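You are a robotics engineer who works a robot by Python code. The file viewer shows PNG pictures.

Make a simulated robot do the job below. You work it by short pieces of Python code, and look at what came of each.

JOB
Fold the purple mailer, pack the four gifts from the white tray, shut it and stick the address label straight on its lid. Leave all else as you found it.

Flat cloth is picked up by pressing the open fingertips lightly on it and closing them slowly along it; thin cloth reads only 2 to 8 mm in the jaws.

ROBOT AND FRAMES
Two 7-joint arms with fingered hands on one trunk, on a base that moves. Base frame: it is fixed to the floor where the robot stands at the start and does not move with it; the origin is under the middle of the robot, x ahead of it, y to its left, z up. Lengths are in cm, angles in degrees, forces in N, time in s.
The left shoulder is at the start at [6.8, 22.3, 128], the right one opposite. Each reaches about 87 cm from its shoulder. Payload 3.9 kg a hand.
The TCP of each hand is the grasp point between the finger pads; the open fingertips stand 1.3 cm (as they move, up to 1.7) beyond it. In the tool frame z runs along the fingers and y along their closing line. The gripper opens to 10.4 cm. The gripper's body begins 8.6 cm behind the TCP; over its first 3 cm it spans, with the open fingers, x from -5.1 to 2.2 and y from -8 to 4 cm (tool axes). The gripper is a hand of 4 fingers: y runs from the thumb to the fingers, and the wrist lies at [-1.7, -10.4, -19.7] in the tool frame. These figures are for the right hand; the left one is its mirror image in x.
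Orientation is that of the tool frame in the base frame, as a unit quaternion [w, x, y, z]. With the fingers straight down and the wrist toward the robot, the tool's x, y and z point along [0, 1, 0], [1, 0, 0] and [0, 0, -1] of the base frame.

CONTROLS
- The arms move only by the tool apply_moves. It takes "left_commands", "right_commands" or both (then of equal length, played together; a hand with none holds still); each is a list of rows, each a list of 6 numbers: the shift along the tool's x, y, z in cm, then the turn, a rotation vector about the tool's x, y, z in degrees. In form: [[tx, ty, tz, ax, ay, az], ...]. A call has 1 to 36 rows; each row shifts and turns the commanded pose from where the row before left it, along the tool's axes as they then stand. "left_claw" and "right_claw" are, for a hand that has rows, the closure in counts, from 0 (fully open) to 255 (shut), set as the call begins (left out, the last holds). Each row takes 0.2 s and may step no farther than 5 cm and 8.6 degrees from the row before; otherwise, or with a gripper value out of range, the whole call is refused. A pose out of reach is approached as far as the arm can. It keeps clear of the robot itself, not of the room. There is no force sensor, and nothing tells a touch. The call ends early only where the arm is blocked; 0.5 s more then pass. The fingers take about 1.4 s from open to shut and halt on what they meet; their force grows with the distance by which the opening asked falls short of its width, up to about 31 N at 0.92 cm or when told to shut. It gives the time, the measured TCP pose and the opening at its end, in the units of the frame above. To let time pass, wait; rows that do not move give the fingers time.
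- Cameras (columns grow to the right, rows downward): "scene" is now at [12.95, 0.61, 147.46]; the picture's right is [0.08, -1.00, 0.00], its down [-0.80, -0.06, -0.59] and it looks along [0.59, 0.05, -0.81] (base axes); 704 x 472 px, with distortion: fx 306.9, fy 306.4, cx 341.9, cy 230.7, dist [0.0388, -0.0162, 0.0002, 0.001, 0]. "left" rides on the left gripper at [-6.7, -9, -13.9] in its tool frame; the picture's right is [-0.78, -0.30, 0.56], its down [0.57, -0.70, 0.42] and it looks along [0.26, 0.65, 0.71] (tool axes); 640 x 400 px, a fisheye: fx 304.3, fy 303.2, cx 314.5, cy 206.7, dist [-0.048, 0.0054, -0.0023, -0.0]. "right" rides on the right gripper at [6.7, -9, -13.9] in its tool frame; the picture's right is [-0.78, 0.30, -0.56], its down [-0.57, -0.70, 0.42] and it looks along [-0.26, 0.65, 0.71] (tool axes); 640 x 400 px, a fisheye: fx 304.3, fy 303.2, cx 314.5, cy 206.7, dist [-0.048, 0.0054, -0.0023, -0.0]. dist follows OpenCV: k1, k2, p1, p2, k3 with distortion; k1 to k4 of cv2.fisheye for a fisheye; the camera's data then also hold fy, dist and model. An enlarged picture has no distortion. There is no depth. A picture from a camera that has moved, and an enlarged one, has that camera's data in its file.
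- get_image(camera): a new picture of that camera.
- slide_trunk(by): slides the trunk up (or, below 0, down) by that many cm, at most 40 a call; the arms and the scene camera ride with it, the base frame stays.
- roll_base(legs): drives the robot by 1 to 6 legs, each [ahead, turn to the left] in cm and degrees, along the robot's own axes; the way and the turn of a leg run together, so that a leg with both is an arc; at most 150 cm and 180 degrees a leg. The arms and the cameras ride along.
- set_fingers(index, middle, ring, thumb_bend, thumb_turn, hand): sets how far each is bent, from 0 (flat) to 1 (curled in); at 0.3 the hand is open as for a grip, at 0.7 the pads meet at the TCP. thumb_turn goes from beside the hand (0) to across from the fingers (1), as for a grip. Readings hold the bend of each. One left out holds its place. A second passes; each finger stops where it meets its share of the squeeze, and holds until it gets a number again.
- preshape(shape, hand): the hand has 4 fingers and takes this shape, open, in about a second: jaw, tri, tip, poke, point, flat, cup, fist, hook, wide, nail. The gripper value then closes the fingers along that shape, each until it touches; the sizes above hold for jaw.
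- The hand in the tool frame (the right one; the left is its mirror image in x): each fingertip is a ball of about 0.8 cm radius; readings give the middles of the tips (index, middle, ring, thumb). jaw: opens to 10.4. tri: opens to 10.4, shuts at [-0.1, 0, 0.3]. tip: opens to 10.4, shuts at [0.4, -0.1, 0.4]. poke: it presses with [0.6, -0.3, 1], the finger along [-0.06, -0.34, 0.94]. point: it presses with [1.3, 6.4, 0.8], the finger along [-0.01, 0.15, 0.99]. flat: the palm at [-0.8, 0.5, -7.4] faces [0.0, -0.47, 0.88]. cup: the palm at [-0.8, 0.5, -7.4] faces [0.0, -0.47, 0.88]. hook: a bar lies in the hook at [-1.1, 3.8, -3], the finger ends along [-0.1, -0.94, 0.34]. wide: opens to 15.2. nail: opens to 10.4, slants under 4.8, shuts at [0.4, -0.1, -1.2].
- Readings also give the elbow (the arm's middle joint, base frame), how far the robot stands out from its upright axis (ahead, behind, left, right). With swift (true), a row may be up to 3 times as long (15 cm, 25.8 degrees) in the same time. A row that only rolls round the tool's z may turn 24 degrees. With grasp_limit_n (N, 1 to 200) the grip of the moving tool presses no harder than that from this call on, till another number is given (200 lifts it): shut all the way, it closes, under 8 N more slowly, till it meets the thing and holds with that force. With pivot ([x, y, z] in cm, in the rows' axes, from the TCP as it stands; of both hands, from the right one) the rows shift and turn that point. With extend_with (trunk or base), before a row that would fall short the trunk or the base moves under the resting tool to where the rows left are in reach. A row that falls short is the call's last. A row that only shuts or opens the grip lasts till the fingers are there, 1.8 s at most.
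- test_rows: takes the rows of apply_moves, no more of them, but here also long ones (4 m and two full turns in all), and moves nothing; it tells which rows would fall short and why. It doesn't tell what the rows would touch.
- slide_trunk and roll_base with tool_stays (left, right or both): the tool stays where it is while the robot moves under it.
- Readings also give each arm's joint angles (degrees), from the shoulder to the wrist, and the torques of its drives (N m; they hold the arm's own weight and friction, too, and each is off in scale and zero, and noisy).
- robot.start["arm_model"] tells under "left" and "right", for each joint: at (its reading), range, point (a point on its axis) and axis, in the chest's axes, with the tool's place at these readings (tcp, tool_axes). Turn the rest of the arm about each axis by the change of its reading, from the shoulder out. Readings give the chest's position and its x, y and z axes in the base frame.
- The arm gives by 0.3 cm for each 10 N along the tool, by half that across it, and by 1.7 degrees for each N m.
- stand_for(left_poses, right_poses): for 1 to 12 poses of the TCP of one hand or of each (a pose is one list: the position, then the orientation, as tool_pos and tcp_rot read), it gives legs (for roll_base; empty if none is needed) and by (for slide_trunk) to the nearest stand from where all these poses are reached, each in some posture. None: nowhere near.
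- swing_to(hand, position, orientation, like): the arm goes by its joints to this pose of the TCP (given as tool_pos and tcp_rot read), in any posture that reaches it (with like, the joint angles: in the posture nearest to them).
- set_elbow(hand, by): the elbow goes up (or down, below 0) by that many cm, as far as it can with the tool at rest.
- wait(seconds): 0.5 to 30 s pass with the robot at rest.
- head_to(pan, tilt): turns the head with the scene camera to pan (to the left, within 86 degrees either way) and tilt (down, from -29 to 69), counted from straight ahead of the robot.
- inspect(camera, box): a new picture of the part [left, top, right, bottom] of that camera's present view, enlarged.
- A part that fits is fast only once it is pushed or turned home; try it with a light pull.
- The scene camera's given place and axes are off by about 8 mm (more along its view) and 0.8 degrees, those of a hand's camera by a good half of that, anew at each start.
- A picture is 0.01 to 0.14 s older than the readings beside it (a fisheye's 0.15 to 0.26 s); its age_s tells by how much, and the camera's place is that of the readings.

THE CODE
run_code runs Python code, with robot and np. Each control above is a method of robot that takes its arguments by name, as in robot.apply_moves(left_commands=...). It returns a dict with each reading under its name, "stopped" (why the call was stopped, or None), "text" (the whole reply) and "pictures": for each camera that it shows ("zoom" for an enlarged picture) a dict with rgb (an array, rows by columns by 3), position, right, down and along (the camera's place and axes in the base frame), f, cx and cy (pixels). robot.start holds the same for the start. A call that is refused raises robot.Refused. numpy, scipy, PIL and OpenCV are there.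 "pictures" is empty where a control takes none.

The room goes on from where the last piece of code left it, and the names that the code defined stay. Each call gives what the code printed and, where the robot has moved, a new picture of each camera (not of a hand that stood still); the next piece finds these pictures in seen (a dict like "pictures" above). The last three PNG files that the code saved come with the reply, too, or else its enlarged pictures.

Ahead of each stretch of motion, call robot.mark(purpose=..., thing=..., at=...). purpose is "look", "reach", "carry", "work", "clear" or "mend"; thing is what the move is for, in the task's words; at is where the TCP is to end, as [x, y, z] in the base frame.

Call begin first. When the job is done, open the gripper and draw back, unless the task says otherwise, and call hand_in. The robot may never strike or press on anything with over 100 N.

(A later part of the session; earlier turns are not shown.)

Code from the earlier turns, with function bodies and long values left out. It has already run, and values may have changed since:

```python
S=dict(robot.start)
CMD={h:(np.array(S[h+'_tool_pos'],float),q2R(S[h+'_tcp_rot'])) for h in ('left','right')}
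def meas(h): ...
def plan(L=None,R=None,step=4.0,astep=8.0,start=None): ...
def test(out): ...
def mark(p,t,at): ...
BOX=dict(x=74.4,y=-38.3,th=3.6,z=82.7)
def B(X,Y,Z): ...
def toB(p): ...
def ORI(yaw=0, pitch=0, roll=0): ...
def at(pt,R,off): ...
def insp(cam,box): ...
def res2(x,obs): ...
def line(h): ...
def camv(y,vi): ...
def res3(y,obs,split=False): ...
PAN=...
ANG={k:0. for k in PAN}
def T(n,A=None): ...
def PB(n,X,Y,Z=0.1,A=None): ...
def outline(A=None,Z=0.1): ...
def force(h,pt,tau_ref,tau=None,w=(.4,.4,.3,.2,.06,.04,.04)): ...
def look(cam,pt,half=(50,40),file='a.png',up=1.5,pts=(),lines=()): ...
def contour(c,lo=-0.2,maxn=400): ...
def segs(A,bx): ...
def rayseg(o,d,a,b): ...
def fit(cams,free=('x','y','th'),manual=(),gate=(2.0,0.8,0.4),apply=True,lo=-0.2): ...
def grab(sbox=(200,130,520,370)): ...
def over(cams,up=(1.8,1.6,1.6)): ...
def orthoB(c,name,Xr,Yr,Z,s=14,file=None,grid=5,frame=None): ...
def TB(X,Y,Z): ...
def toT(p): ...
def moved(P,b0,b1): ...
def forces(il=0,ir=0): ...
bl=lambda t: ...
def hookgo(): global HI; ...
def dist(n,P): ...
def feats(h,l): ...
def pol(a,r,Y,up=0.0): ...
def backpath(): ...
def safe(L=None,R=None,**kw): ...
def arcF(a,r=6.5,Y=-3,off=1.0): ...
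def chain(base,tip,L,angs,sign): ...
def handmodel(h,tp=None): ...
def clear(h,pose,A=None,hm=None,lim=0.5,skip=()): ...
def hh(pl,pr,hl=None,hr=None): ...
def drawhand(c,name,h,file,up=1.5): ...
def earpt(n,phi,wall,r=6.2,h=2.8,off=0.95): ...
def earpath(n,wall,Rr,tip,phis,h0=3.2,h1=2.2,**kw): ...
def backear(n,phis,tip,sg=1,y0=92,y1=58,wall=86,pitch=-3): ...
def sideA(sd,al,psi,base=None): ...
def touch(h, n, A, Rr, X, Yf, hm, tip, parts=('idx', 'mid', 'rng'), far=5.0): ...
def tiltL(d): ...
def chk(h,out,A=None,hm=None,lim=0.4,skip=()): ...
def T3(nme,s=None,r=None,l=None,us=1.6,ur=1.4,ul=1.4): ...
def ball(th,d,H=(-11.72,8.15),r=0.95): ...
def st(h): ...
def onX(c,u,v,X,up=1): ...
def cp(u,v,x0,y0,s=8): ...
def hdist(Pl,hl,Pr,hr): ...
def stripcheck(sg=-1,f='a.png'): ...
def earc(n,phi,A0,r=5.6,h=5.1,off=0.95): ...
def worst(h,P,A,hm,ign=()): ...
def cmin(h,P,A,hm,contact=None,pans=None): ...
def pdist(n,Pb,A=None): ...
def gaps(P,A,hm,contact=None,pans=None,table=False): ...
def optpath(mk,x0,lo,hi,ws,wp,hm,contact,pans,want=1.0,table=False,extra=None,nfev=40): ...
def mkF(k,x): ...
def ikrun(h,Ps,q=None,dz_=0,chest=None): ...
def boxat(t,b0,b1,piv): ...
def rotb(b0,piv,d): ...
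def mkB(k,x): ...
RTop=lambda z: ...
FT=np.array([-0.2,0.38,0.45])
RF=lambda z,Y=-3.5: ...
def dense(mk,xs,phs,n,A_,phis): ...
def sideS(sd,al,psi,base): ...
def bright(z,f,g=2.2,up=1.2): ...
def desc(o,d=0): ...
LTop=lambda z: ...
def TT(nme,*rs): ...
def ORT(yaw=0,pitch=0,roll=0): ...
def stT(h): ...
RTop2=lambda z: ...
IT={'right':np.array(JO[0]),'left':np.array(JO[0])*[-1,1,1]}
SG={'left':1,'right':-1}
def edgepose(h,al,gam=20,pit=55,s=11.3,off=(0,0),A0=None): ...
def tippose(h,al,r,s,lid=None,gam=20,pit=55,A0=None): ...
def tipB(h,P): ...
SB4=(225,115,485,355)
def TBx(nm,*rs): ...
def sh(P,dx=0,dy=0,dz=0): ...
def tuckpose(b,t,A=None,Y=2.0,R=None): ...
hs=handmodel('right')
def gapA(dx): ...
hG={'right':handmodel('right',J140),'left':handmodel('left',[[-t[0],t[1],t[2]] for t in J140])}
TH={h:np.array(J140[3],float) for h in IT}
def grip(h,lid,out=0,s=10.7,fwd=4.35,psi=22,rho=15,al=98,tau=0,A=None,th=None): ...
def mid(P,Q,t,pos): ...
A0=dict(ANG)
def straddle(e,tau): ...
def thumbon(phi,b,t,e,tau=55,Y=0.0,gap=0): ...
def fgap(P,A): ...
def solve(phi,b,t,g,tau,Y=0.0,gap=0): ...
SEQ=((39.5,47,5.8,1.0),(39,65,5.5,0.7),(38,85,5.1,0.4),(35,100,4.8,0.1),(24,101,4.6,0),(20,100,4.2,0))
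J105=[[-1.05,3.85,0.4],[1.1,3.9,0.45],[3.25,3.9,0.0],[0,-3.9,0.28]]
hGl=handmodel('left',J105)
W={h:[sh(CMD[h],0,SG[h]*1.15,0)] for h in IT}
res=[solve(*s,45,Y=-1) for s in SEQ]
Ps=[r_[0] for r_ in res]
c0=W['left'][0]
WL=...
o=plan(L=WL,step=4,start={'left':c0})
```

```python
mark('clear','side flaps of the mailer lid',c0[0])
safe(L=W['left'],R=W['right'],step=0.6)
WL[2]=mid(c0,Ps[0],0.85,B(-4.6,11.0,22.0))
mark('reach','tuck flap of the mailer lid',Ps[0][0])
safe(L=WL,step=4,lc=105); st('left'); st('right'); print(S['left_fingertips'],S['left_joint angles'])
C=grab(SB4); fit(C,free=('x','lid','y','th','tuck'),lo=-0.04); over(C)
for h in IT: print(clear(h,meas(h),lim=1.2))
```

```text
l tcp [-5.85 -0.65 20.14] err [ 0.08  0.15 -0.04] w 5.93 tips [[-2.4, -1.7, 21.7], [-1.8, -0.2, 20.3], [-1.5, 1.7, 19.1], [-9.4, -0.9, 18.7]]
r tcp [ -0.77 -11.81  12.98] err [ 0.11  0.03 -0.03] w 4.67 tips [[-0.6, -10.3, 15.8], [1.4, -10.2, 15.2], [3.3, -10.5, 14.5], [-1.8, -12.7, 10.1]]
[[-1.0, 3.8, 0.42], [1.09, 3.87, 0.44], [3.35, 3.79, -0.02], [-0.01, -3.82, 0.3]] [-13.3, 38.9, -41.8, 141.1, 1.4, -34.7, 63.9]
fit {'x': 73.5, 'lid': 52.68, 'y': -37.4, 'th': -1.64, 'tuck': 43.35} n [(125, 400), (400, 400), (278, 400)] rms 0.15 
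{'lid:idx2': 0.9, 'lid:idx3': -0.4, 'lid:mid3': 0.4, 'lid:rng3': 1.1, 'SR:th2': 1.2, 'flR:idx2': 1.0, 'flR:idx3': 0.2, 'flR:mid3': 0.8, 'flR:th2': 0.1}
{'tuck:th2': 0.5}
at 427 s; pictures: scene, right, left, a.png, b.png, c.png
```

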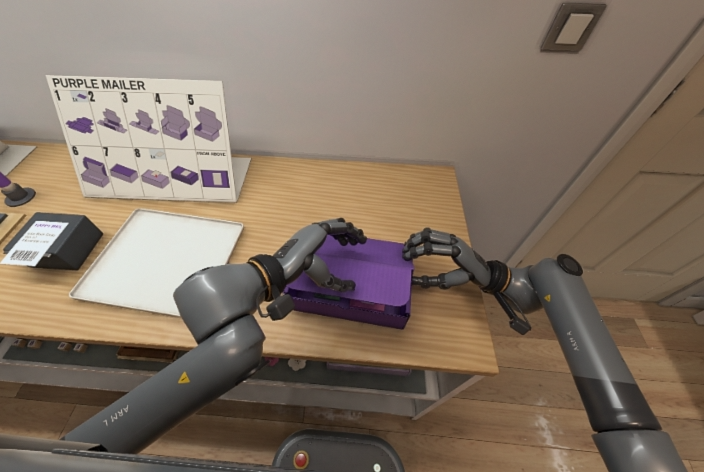

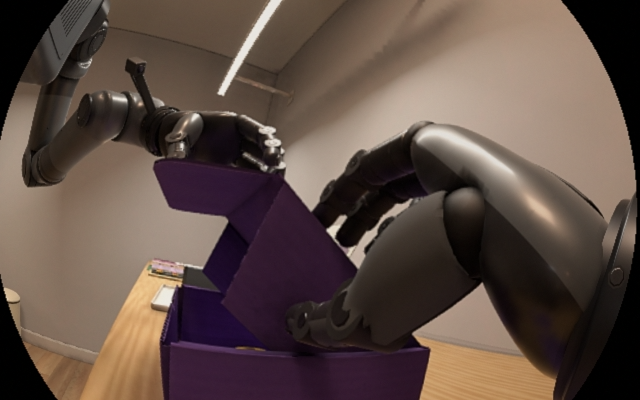

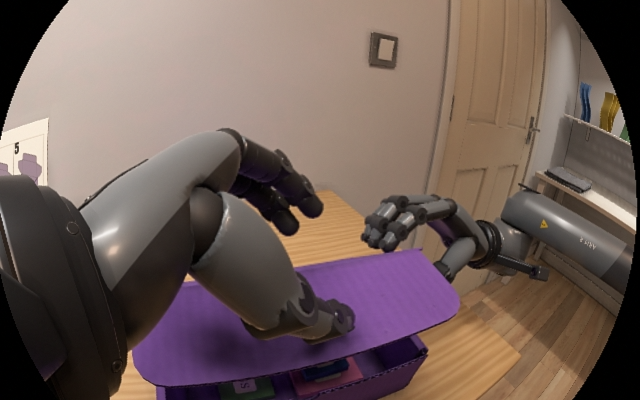

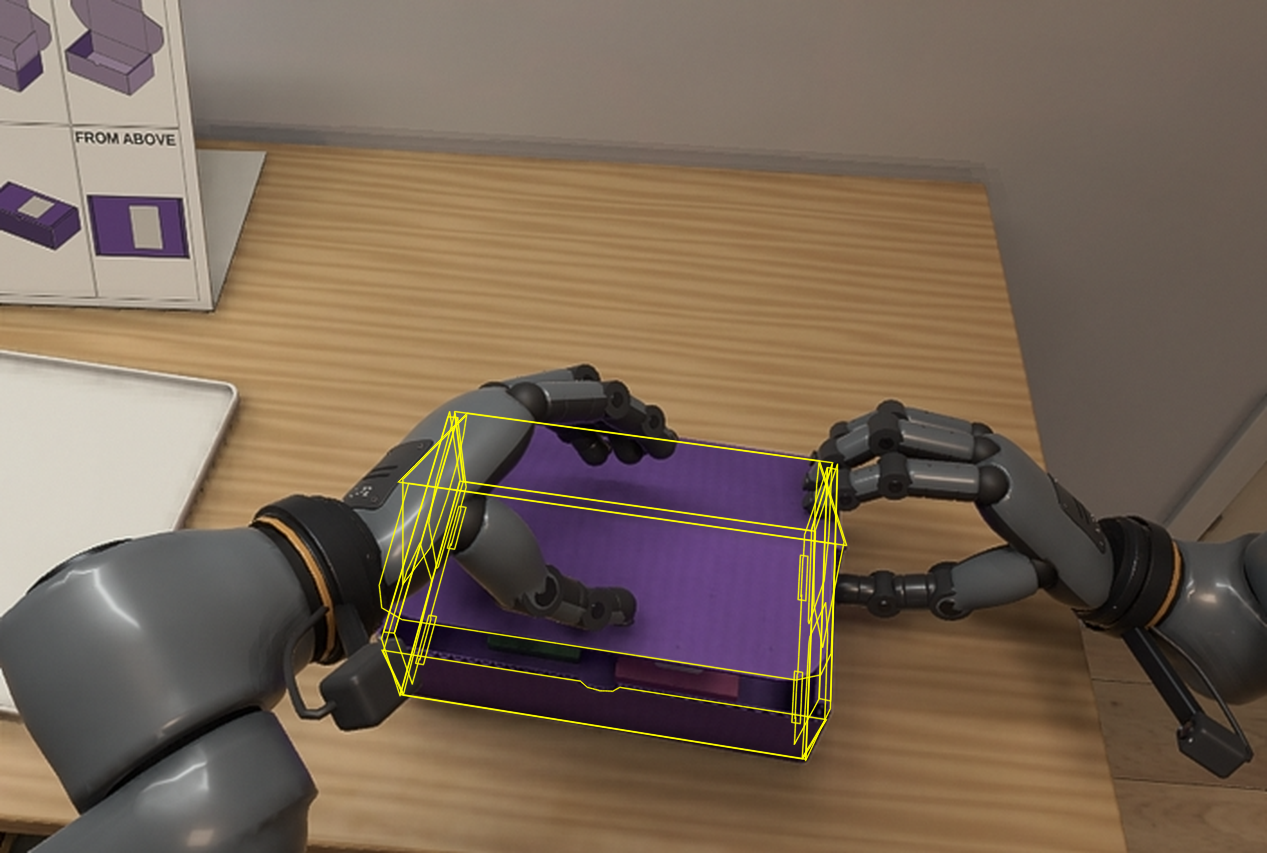

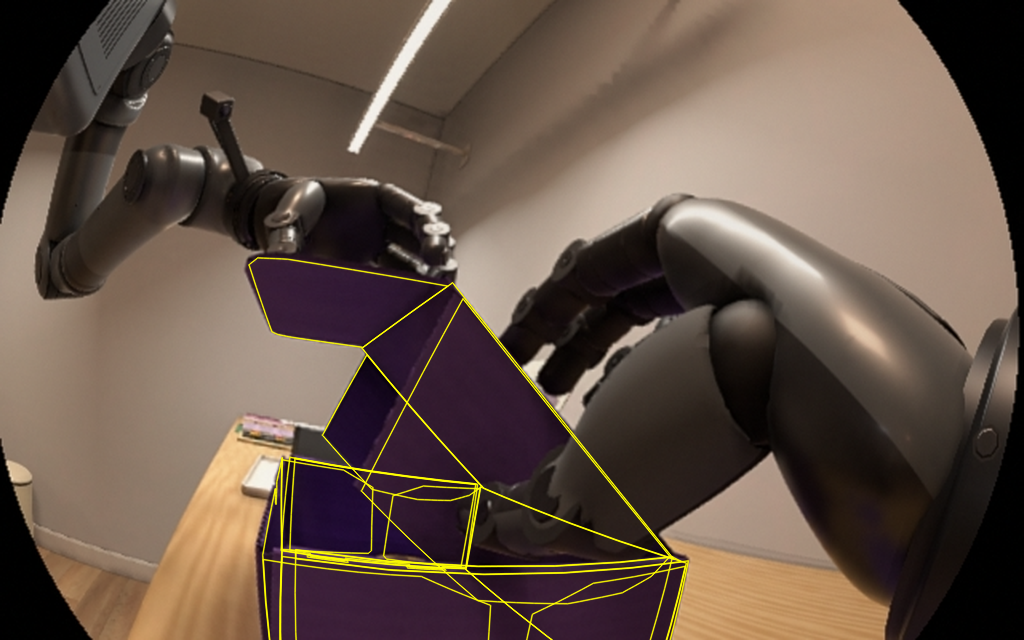

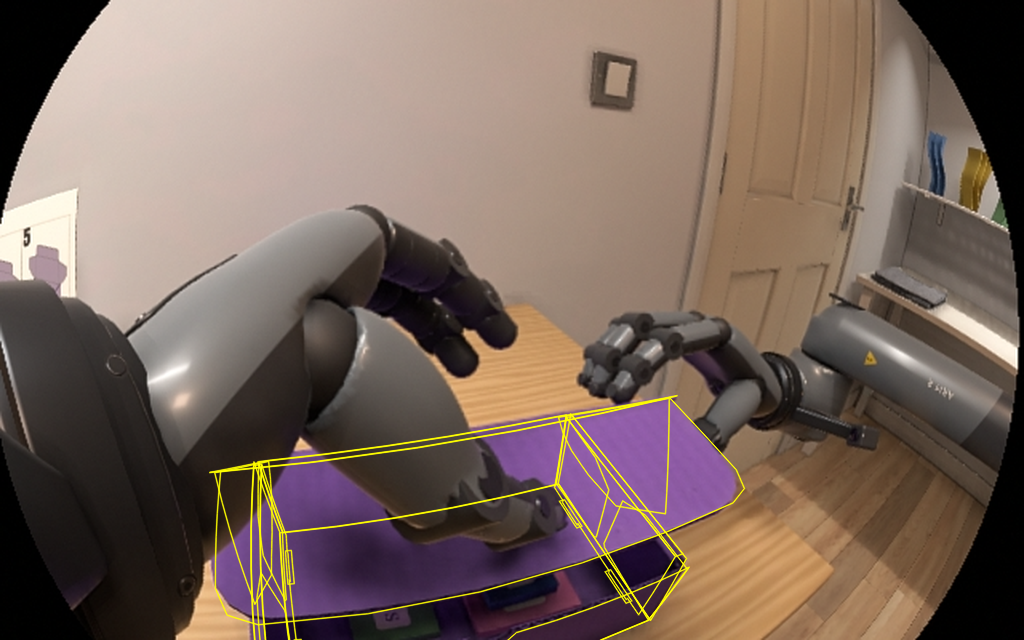

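```python
BOX['th']=-2.0
res=[solve(*s,45,Y=-1) for s in SEQ]; Ps=[r_[0] for r_ in res]
RH=ORI(91,35,0); PH=at(B(10.45,1.0,6.0),RH,FT); print(clear('right',PH,None,hs,1.0))
c0=sh(CMD['right'],0.8,-3.2,0.5)
WR=[mid(c0,PH,0.4,B(6.5,-17,12.5)),mid(c0,PH,0.85,B(12.2,-11,9.0)),sh(PH,1.5,-1.5,0.4),PH]
o=plan(R=WR,step=4,start={'right':c0}); chk('right',o,None,hs,0.9); print('--'); chk('right',{'right':o['right'][:4]},None,hG['right'],0.9); print(test({'right':[c0]+o['right']})[:40])
mark('reach','back wall of the mailer',PH[0])
safe(L=[Ps[0]],R=[c0],step=1.8)
safe(R=WR,step=4,rc=255,grasp_limit_n=60); st('left'); st('right')
C=grab(SB4); fit(C,free=('x','lid','y','th','tuck'),lo=-0.04); over(C)
for h in IT: print(clear(h,meas(h),lim=1.2))
```

```text
{'B:idx2': 0.2, 'B:idx3': 0.3, 'B:th0': 0.7, 'B:th1': 0.8, 'lid:idx2': 0.3, 'lid:idx3': 0.3, 'lid:th0': 0.7, 'lid:th1': 0.8}
r 9 {'B:idx2': 0.2, 'B:idx3': 0.3, 'B:th0': 0.7, 'B:th1': 0.8, 'lid:idx2': 0.3, 'lid:idx3': 0.3, 'lid:th0': 0.7, 'lid:th1': 0.8}
--
every row is in reach
right fingertips a
l tcp [-5.9  -0.89 19.22] err [ 0.03 -0.09 -0.06] w 6.09 tips [[-2.4, -1.9, 20.8], [-1.9, -0.4, 19.4], [-1.6, 1.5, 18.2], [-9.6, -1.1, 17.8]]
r tcp [10.12  0.66  6.07] err [-0.14  0.23 -0.08] w 0.0 tips [[9.5, 1.3, 6.0], [11.2, 1.0, 6.0], [13.2, 1.0, 6.3], [10.2, 0.5, 5.8]]
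fit {'x': 73.76, 'lid': 51.98, 'y': -37.68, 'th': -1.5, 'tuck': 54.23} n [(150, 400), (394, 400), (256, 400)] rms 0.13 
{'B:idx2': -0.0, 'B:idx3': -0.0, 'B:th0': 0.3, 'B:th1': 0.3, 'B:th2': 0.6, 'lid:idx2': 0.0, 'lid:idx3': 0.0, 'lid:th0': 0.3, 'lid:th1': 0.3, 'lid:th2': 1.1}
{'lid:rng3': 0.5, 'tuck:rng3': 1.0, 'tuck:th2': 0.5}
at 430 s; pictures: scene, right, left, a.png, b.png, c.png
```

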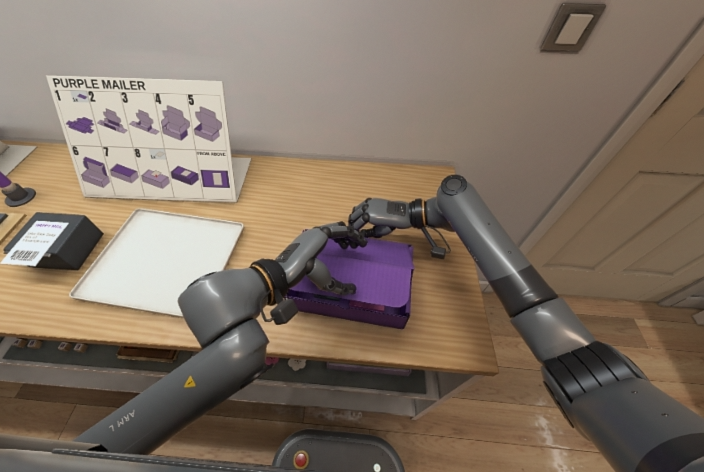

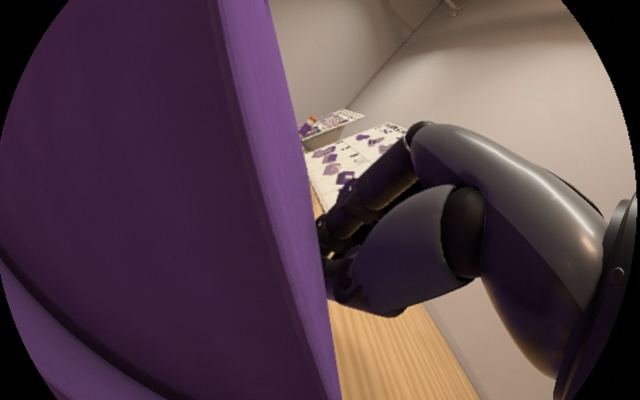

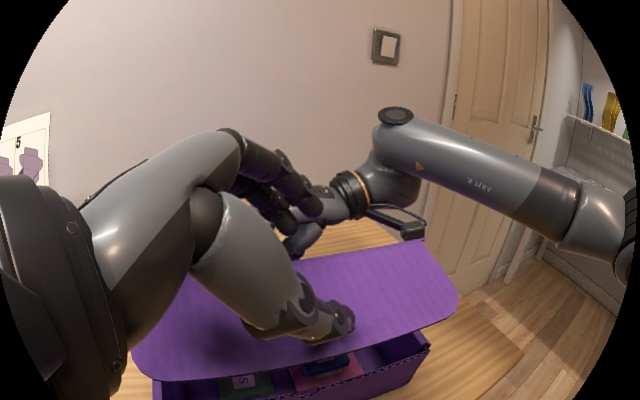

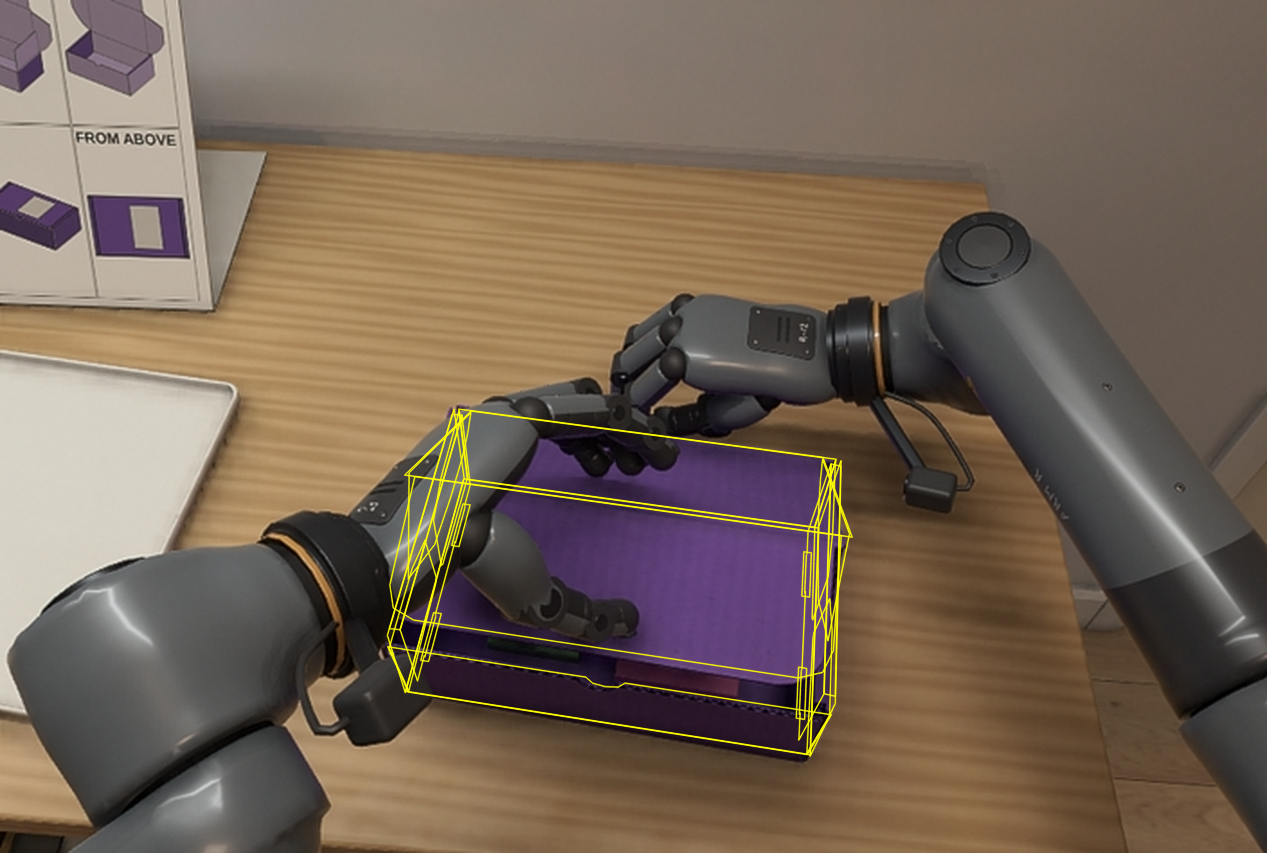

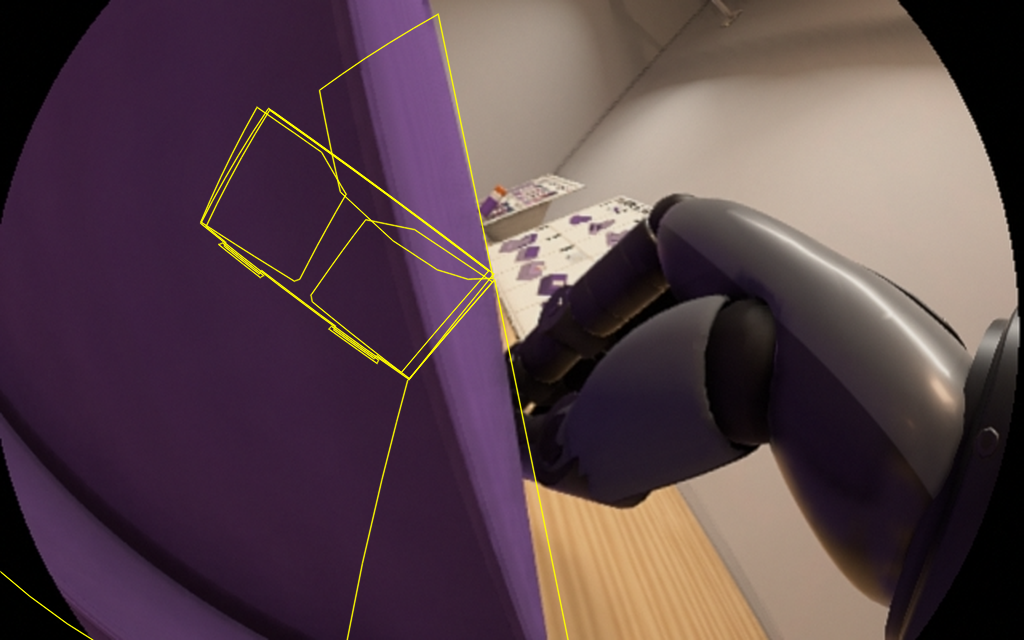

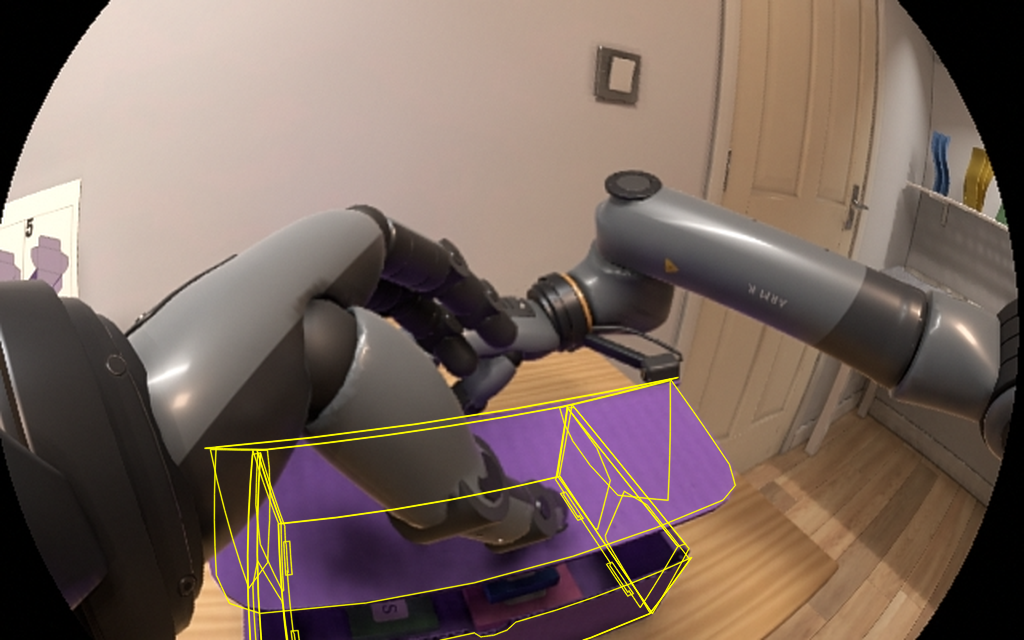

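```python
BOX.update(x=73.6,y=-37.38,th=-2.0)
SEQ=((39.5,65,5.5,0.7),(39,85,5.1,0.5),(36,100,4.8,0.2),(25,101,4.6,0),(20,100,4.2,0))
res=[solve(*s,45,Y=-1) for s in SEQ]; Ps=[r_[0] for r_ in res]; print([r_[2] for r_ in res])
mark('work','tuck flap of the mailer lid',Ps[-1][0])
safe(L=Ps[:2],step=1.0); st('left'); st('right')
ANG.update(lid=55,tuck=80)
C=grab(SB4); C2=[C[0],C[2]]; fit(C2,free=('x','lid','y','th','tuck'),lo=-0.04); over(C)
print(clear('left',meas('left'),lim=1.2))
```

```text
[25.5, 28.5, 27.5, 34.5, 35.5]
l tcp [-4.83 -0.83 16.5 ] err [-0.13 -0.03 -0.08] w 6.11 tips [[-1.7, -1.8, 18.7], [-0.9, -0.4, 17.4], [-0.4, 1.5, 16.2], [-8.4, -1.1, 14.5]]
r tcp [10.08  0.6   6.08] err [-0.09  0.19 -0.07] w 0.0 tips [[9.4, 1.2, 6.0], [11.2, 1.1, 6.0], [13.1, 1.0, 6.3], [10.2, 0.5, 5.9]]
fit {'x': 74.01, 'lid': 53.19, 'y': -37.52, 'th': -2.34, 'tuck': 81.49} n [(172, 400), (277, 400)] rms 0.10 
{'lid:idx3': 1.0, 'lid:mid3': 0.5, 'lid:rng2': 1.1, 'lid:rng3': -0.0, 'tuck:th2': 0.0}
at 432 s; pictures: scene, left, a.png, b.png, c.png
```

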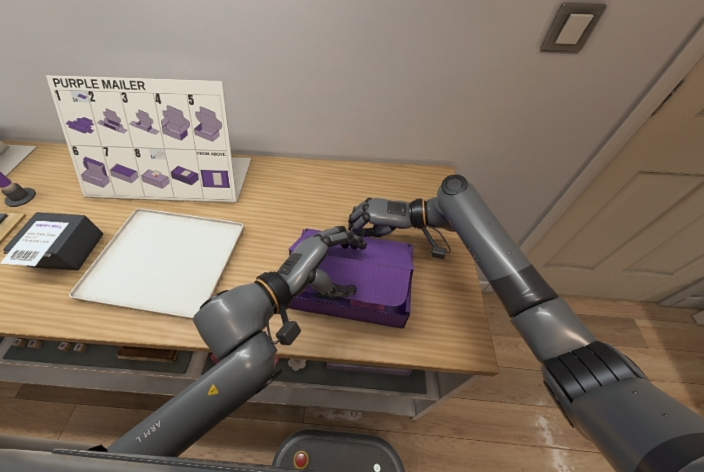

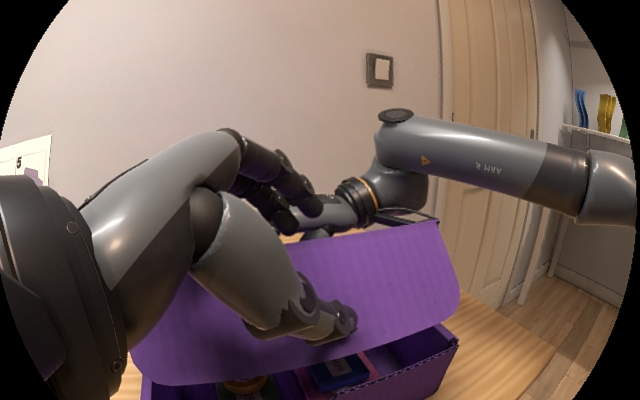

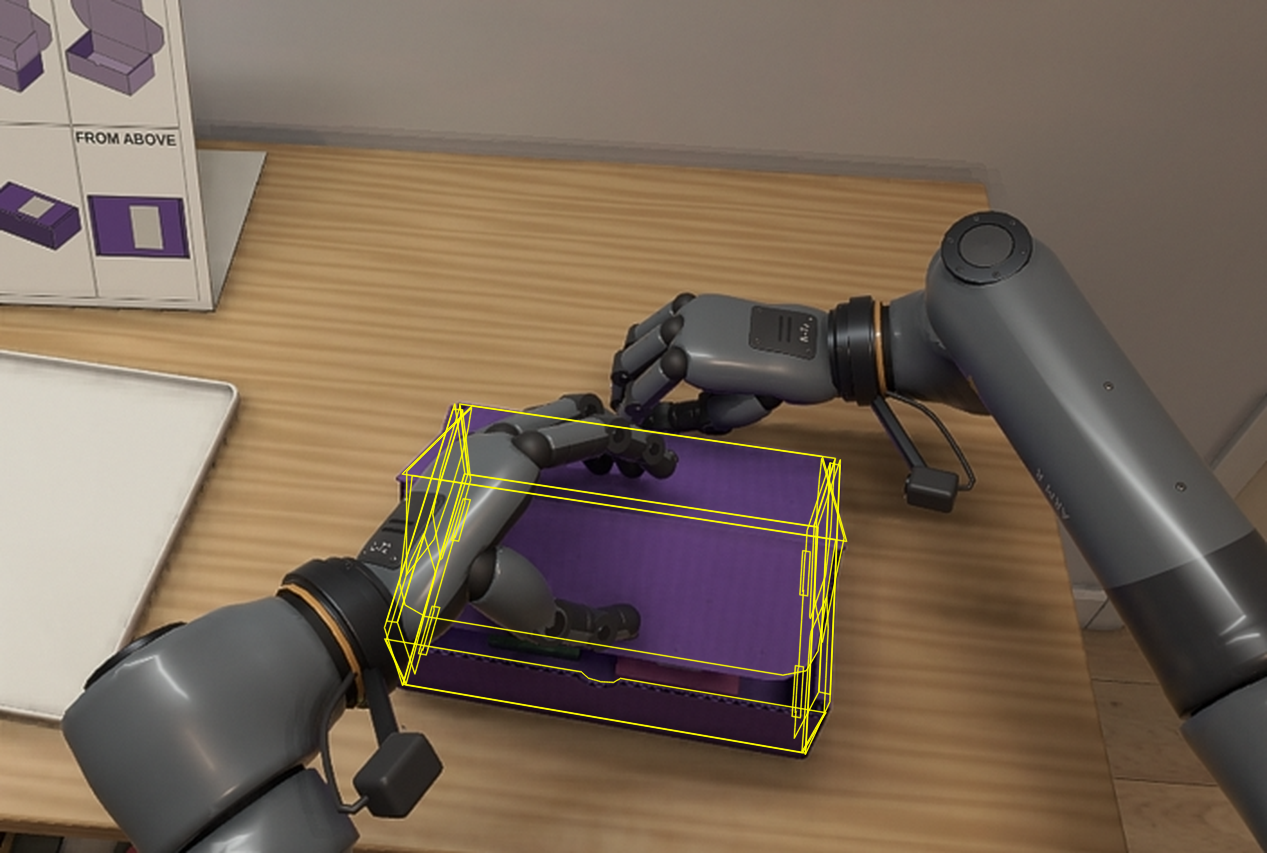

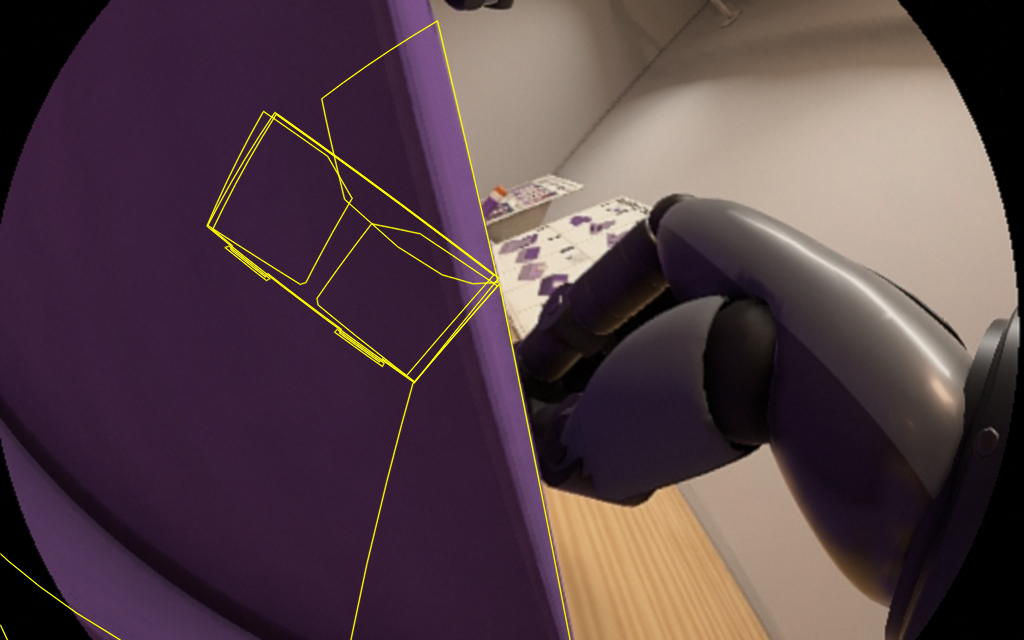

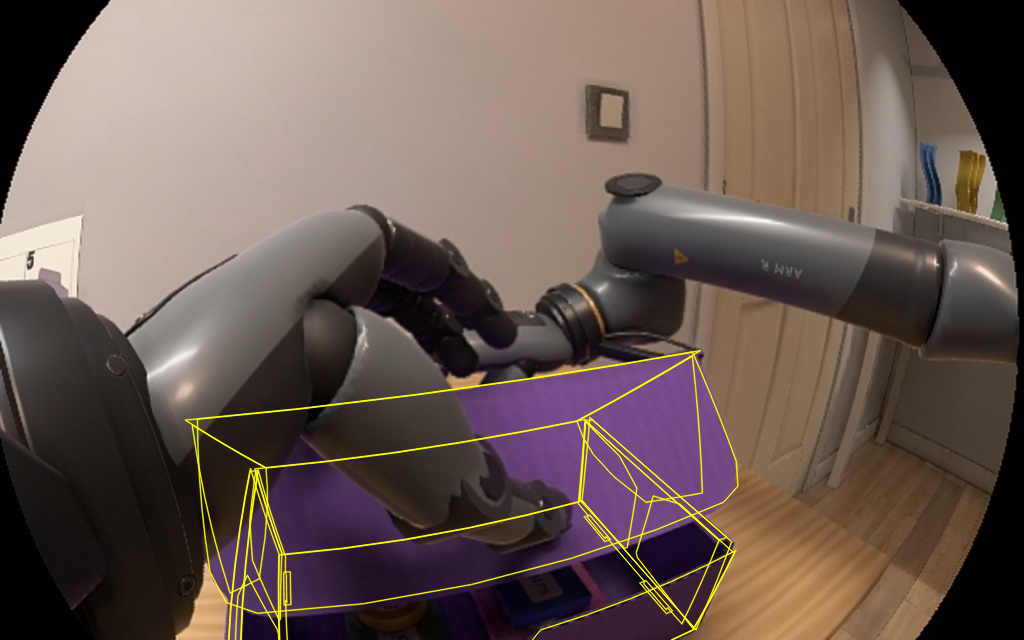

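```python
BOX.update(x=73.9,y=-37.45,th=-2.2)
SEQ=((36.5,93,4.9,0.1),(31,100,4.7,0),(25,100.5,4.55,0),(20,99,4.2,0))
res=[solve(*s,45,Y=-1) for s in SEQ]; Ps=[r_[0] for r_ in res]; print([r_[2] for r_ in res],[list(np.round(PB('tuck',38.22,0,0,A),1)) for P,A,e in res])
safe(L=Ps[:2],step=0.9); st('left'); st('right')
ANG.update(lid=61,tuck=98)
C=grab(SB4); C2=[C[0],C[2]]; fit(C2,free=('x','lid','y','th','tuck'),lo=-0.04); over(C)
print(clear('left',meas('left'),lim=1.2),np.round(PB('tuck',38.22,0,0),2),np.round(PB('F',-15.75,5,0.2),2))
zl=look('left',B(-8,-7,8.5),(90,65),'b.png'); bright(zl,'b.png',up=1.5)
```

```text
[26.0, 29.0, 34.0, 35.5] [[-8.2, 0.0, 11.1], [-7.7, 0.0, 9.1], [-7.6, 0.0, 7.4], [-7.7, 0.0, 6.1]]
l tcp [-4.27 -0.95 13.89] err [ 0.04 -0.15  0.09] w 5.98 tips [[-1.1, -2.0, 16.1], [-0.4, -0.5, 14.8], [0.2, 1.3, 13.7], [-7.6, -1.1, 11.9]]
r tcp [9.76 0.69 6.09] err [-0.1   0.18 -0.06] w 0.0 tips [[9.1, 1.3, 6.0], [10.9, 1.1, 6.0], [12.8, 1.1, 6.3], [9.9, 0.6, 5.9]]
fit {'x': 74.04, 'lid': 60.09, 'y': -37.43, 'th': -2.63, 'tuck': 98.44} n [(207, 400), (295, 400)] rms 0.10 
{'lid:idx3': 1.1, 'lid:mid3': 0.4, 'lid:rng1': 1.0, 'lid:rng2': 0.9, 'lid:rng3': -0.2, 'lid:palm': 0.6, 'tuck:rng1': 1.1, 'tuck:th2': -0.1, 'tuck:palm': 0.7} [-7.82  0.    9.43] [-8.5   5.    7.91]
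at 433 s; pictures: scene, left, a.png, c.png, b.png
```

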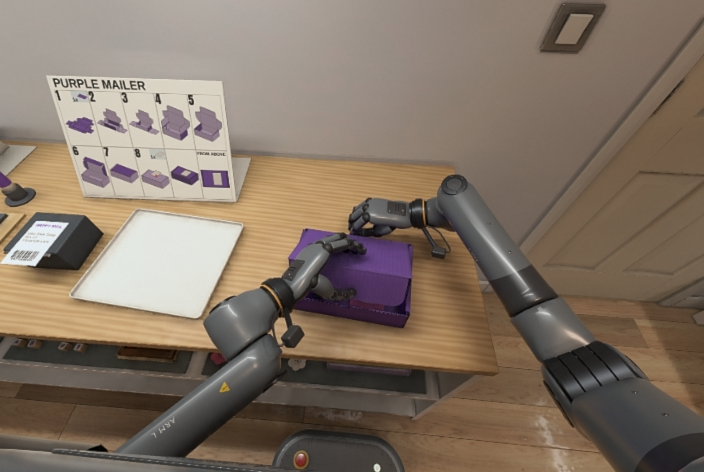

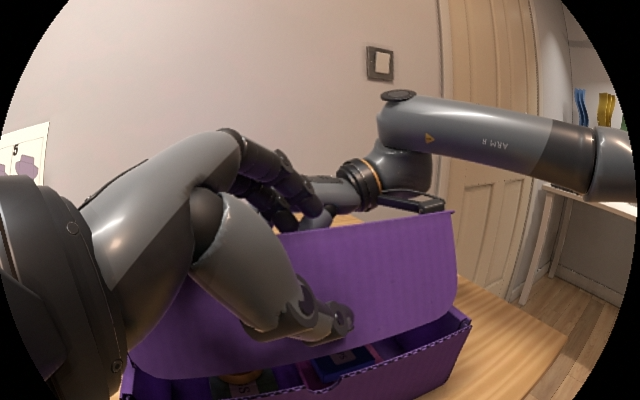

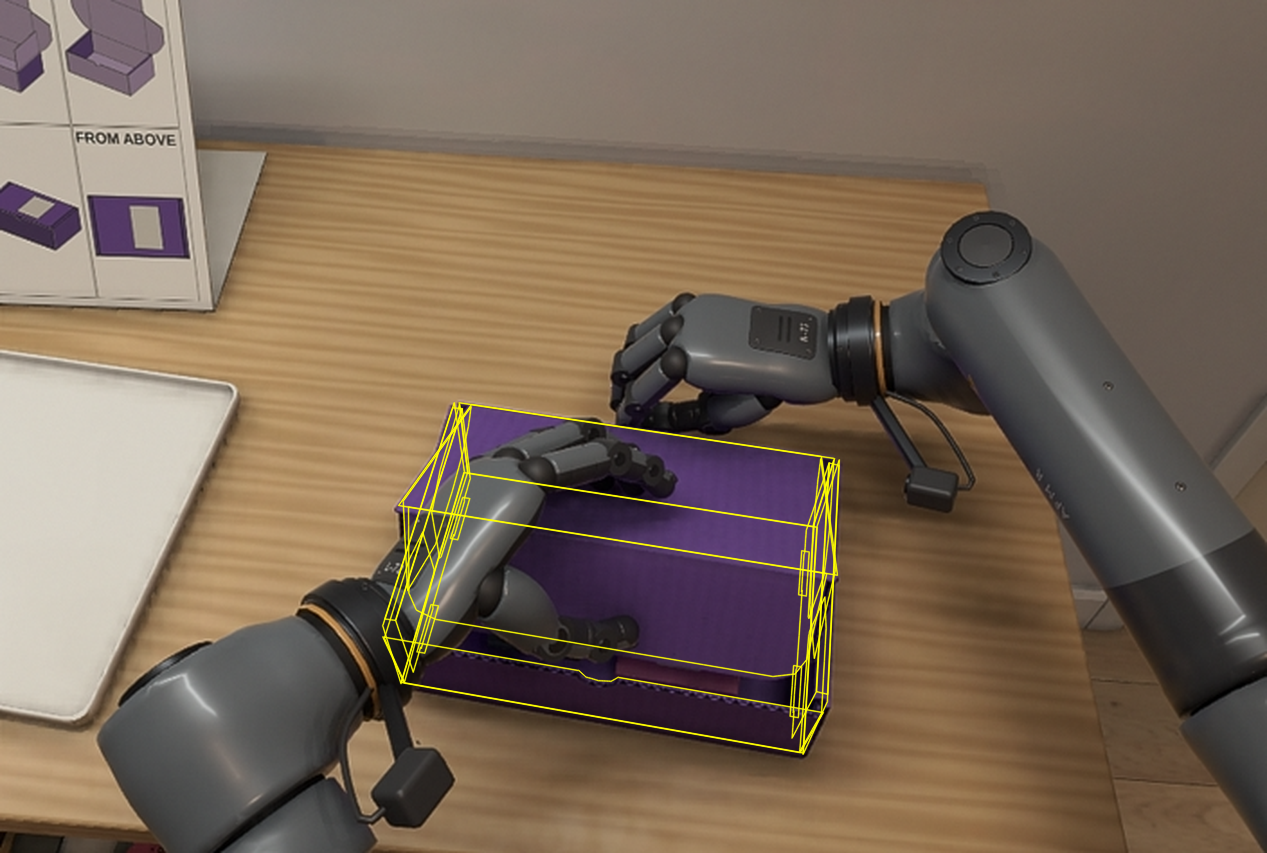

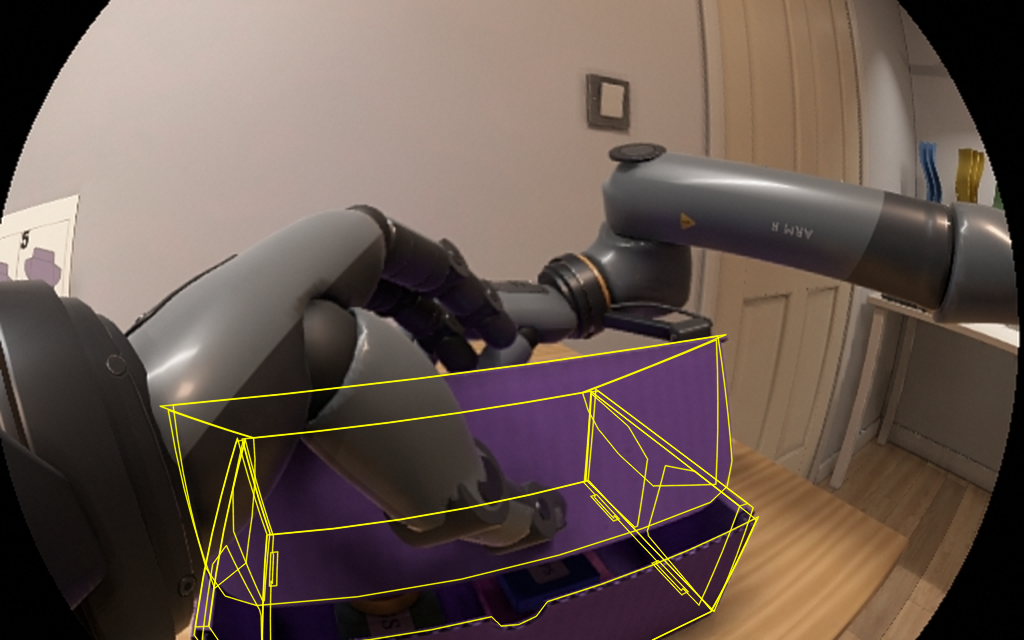

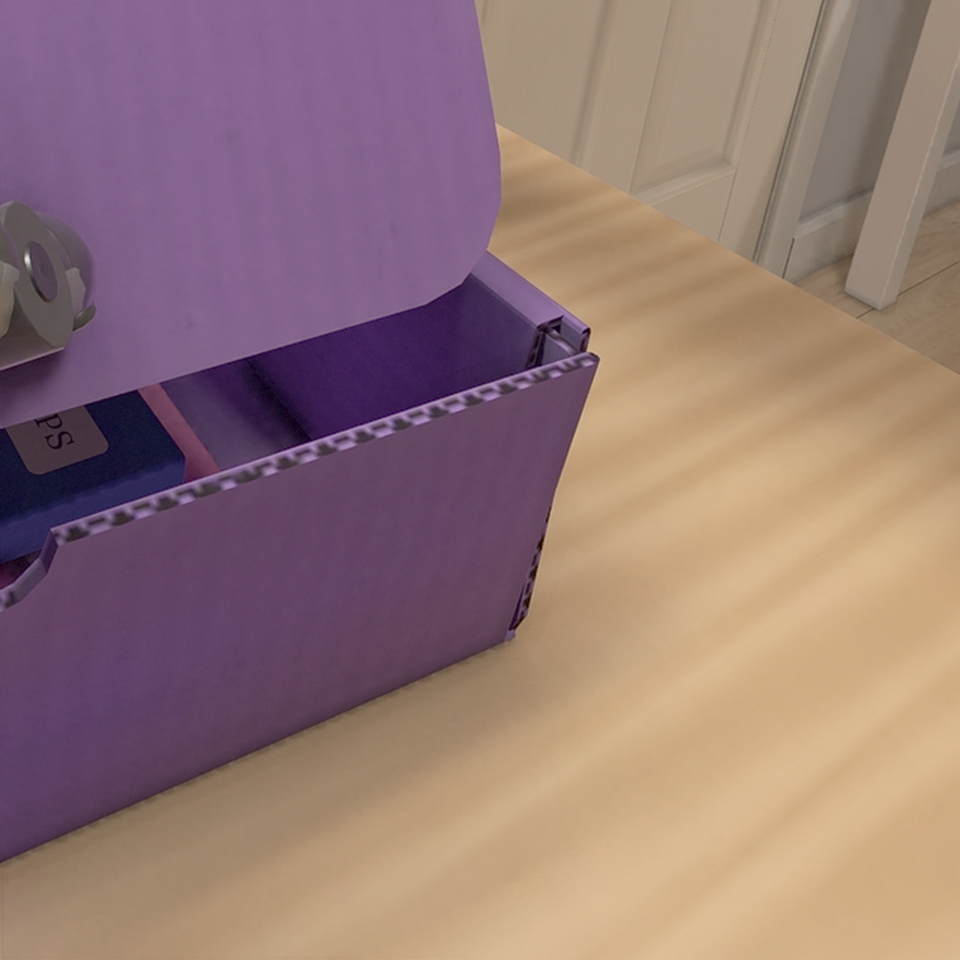

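```python
safe(L=[sh(Ps[2],0.1),sh(Ps[3],0.1)],step=0.8); st('left')
ANG.update(lid=72,tuck=98)
C=grab(SB4); C2=[C[0],C[2]]; fit(C2,free=('x','lid','y','th','tuck'),lo=-0.04); over(C)
print(clear('left',meas('left'),lim=1.2),np.round(PB('tuck',38.22,0,0),2))
zl=look('left',B(-8,-7,8.5),(90,65),'b.png'); bright(zl,'b.png',up=1.5)
```

```text
l tcp [-5.05 -0.96 11.71] err [-0.02 -0.1   0.12] w 6.03 tips [[-2.2, -1.9, 14.3], [-1.3, -0.5, 13.1], [-0.4, 1.4, 12.1], [-8.2, -1.1, 9.1]]
fit {'x': 74.06, 'lid': 69.76, 'y': -37.44, 'th': -2.49, 'tuck': 98.28} n [(211, 400), (336, 400)] rms 0.10 
{'F:th2': 0.4, 'lid:idx3': 1.1, 'lid:mid3': 0.3, 'lid:rng1': 1.2, 'lid:rng2': 0.9, 'lid:rng3': -0.2, 'lid:palm': 0.7, 'tuck:th2': -0.2, 'tuck:palm': 0.8} [-7.88  0.    6.73]
at 434 s; pictures: scene, left, a.png, c.png, b.png
```

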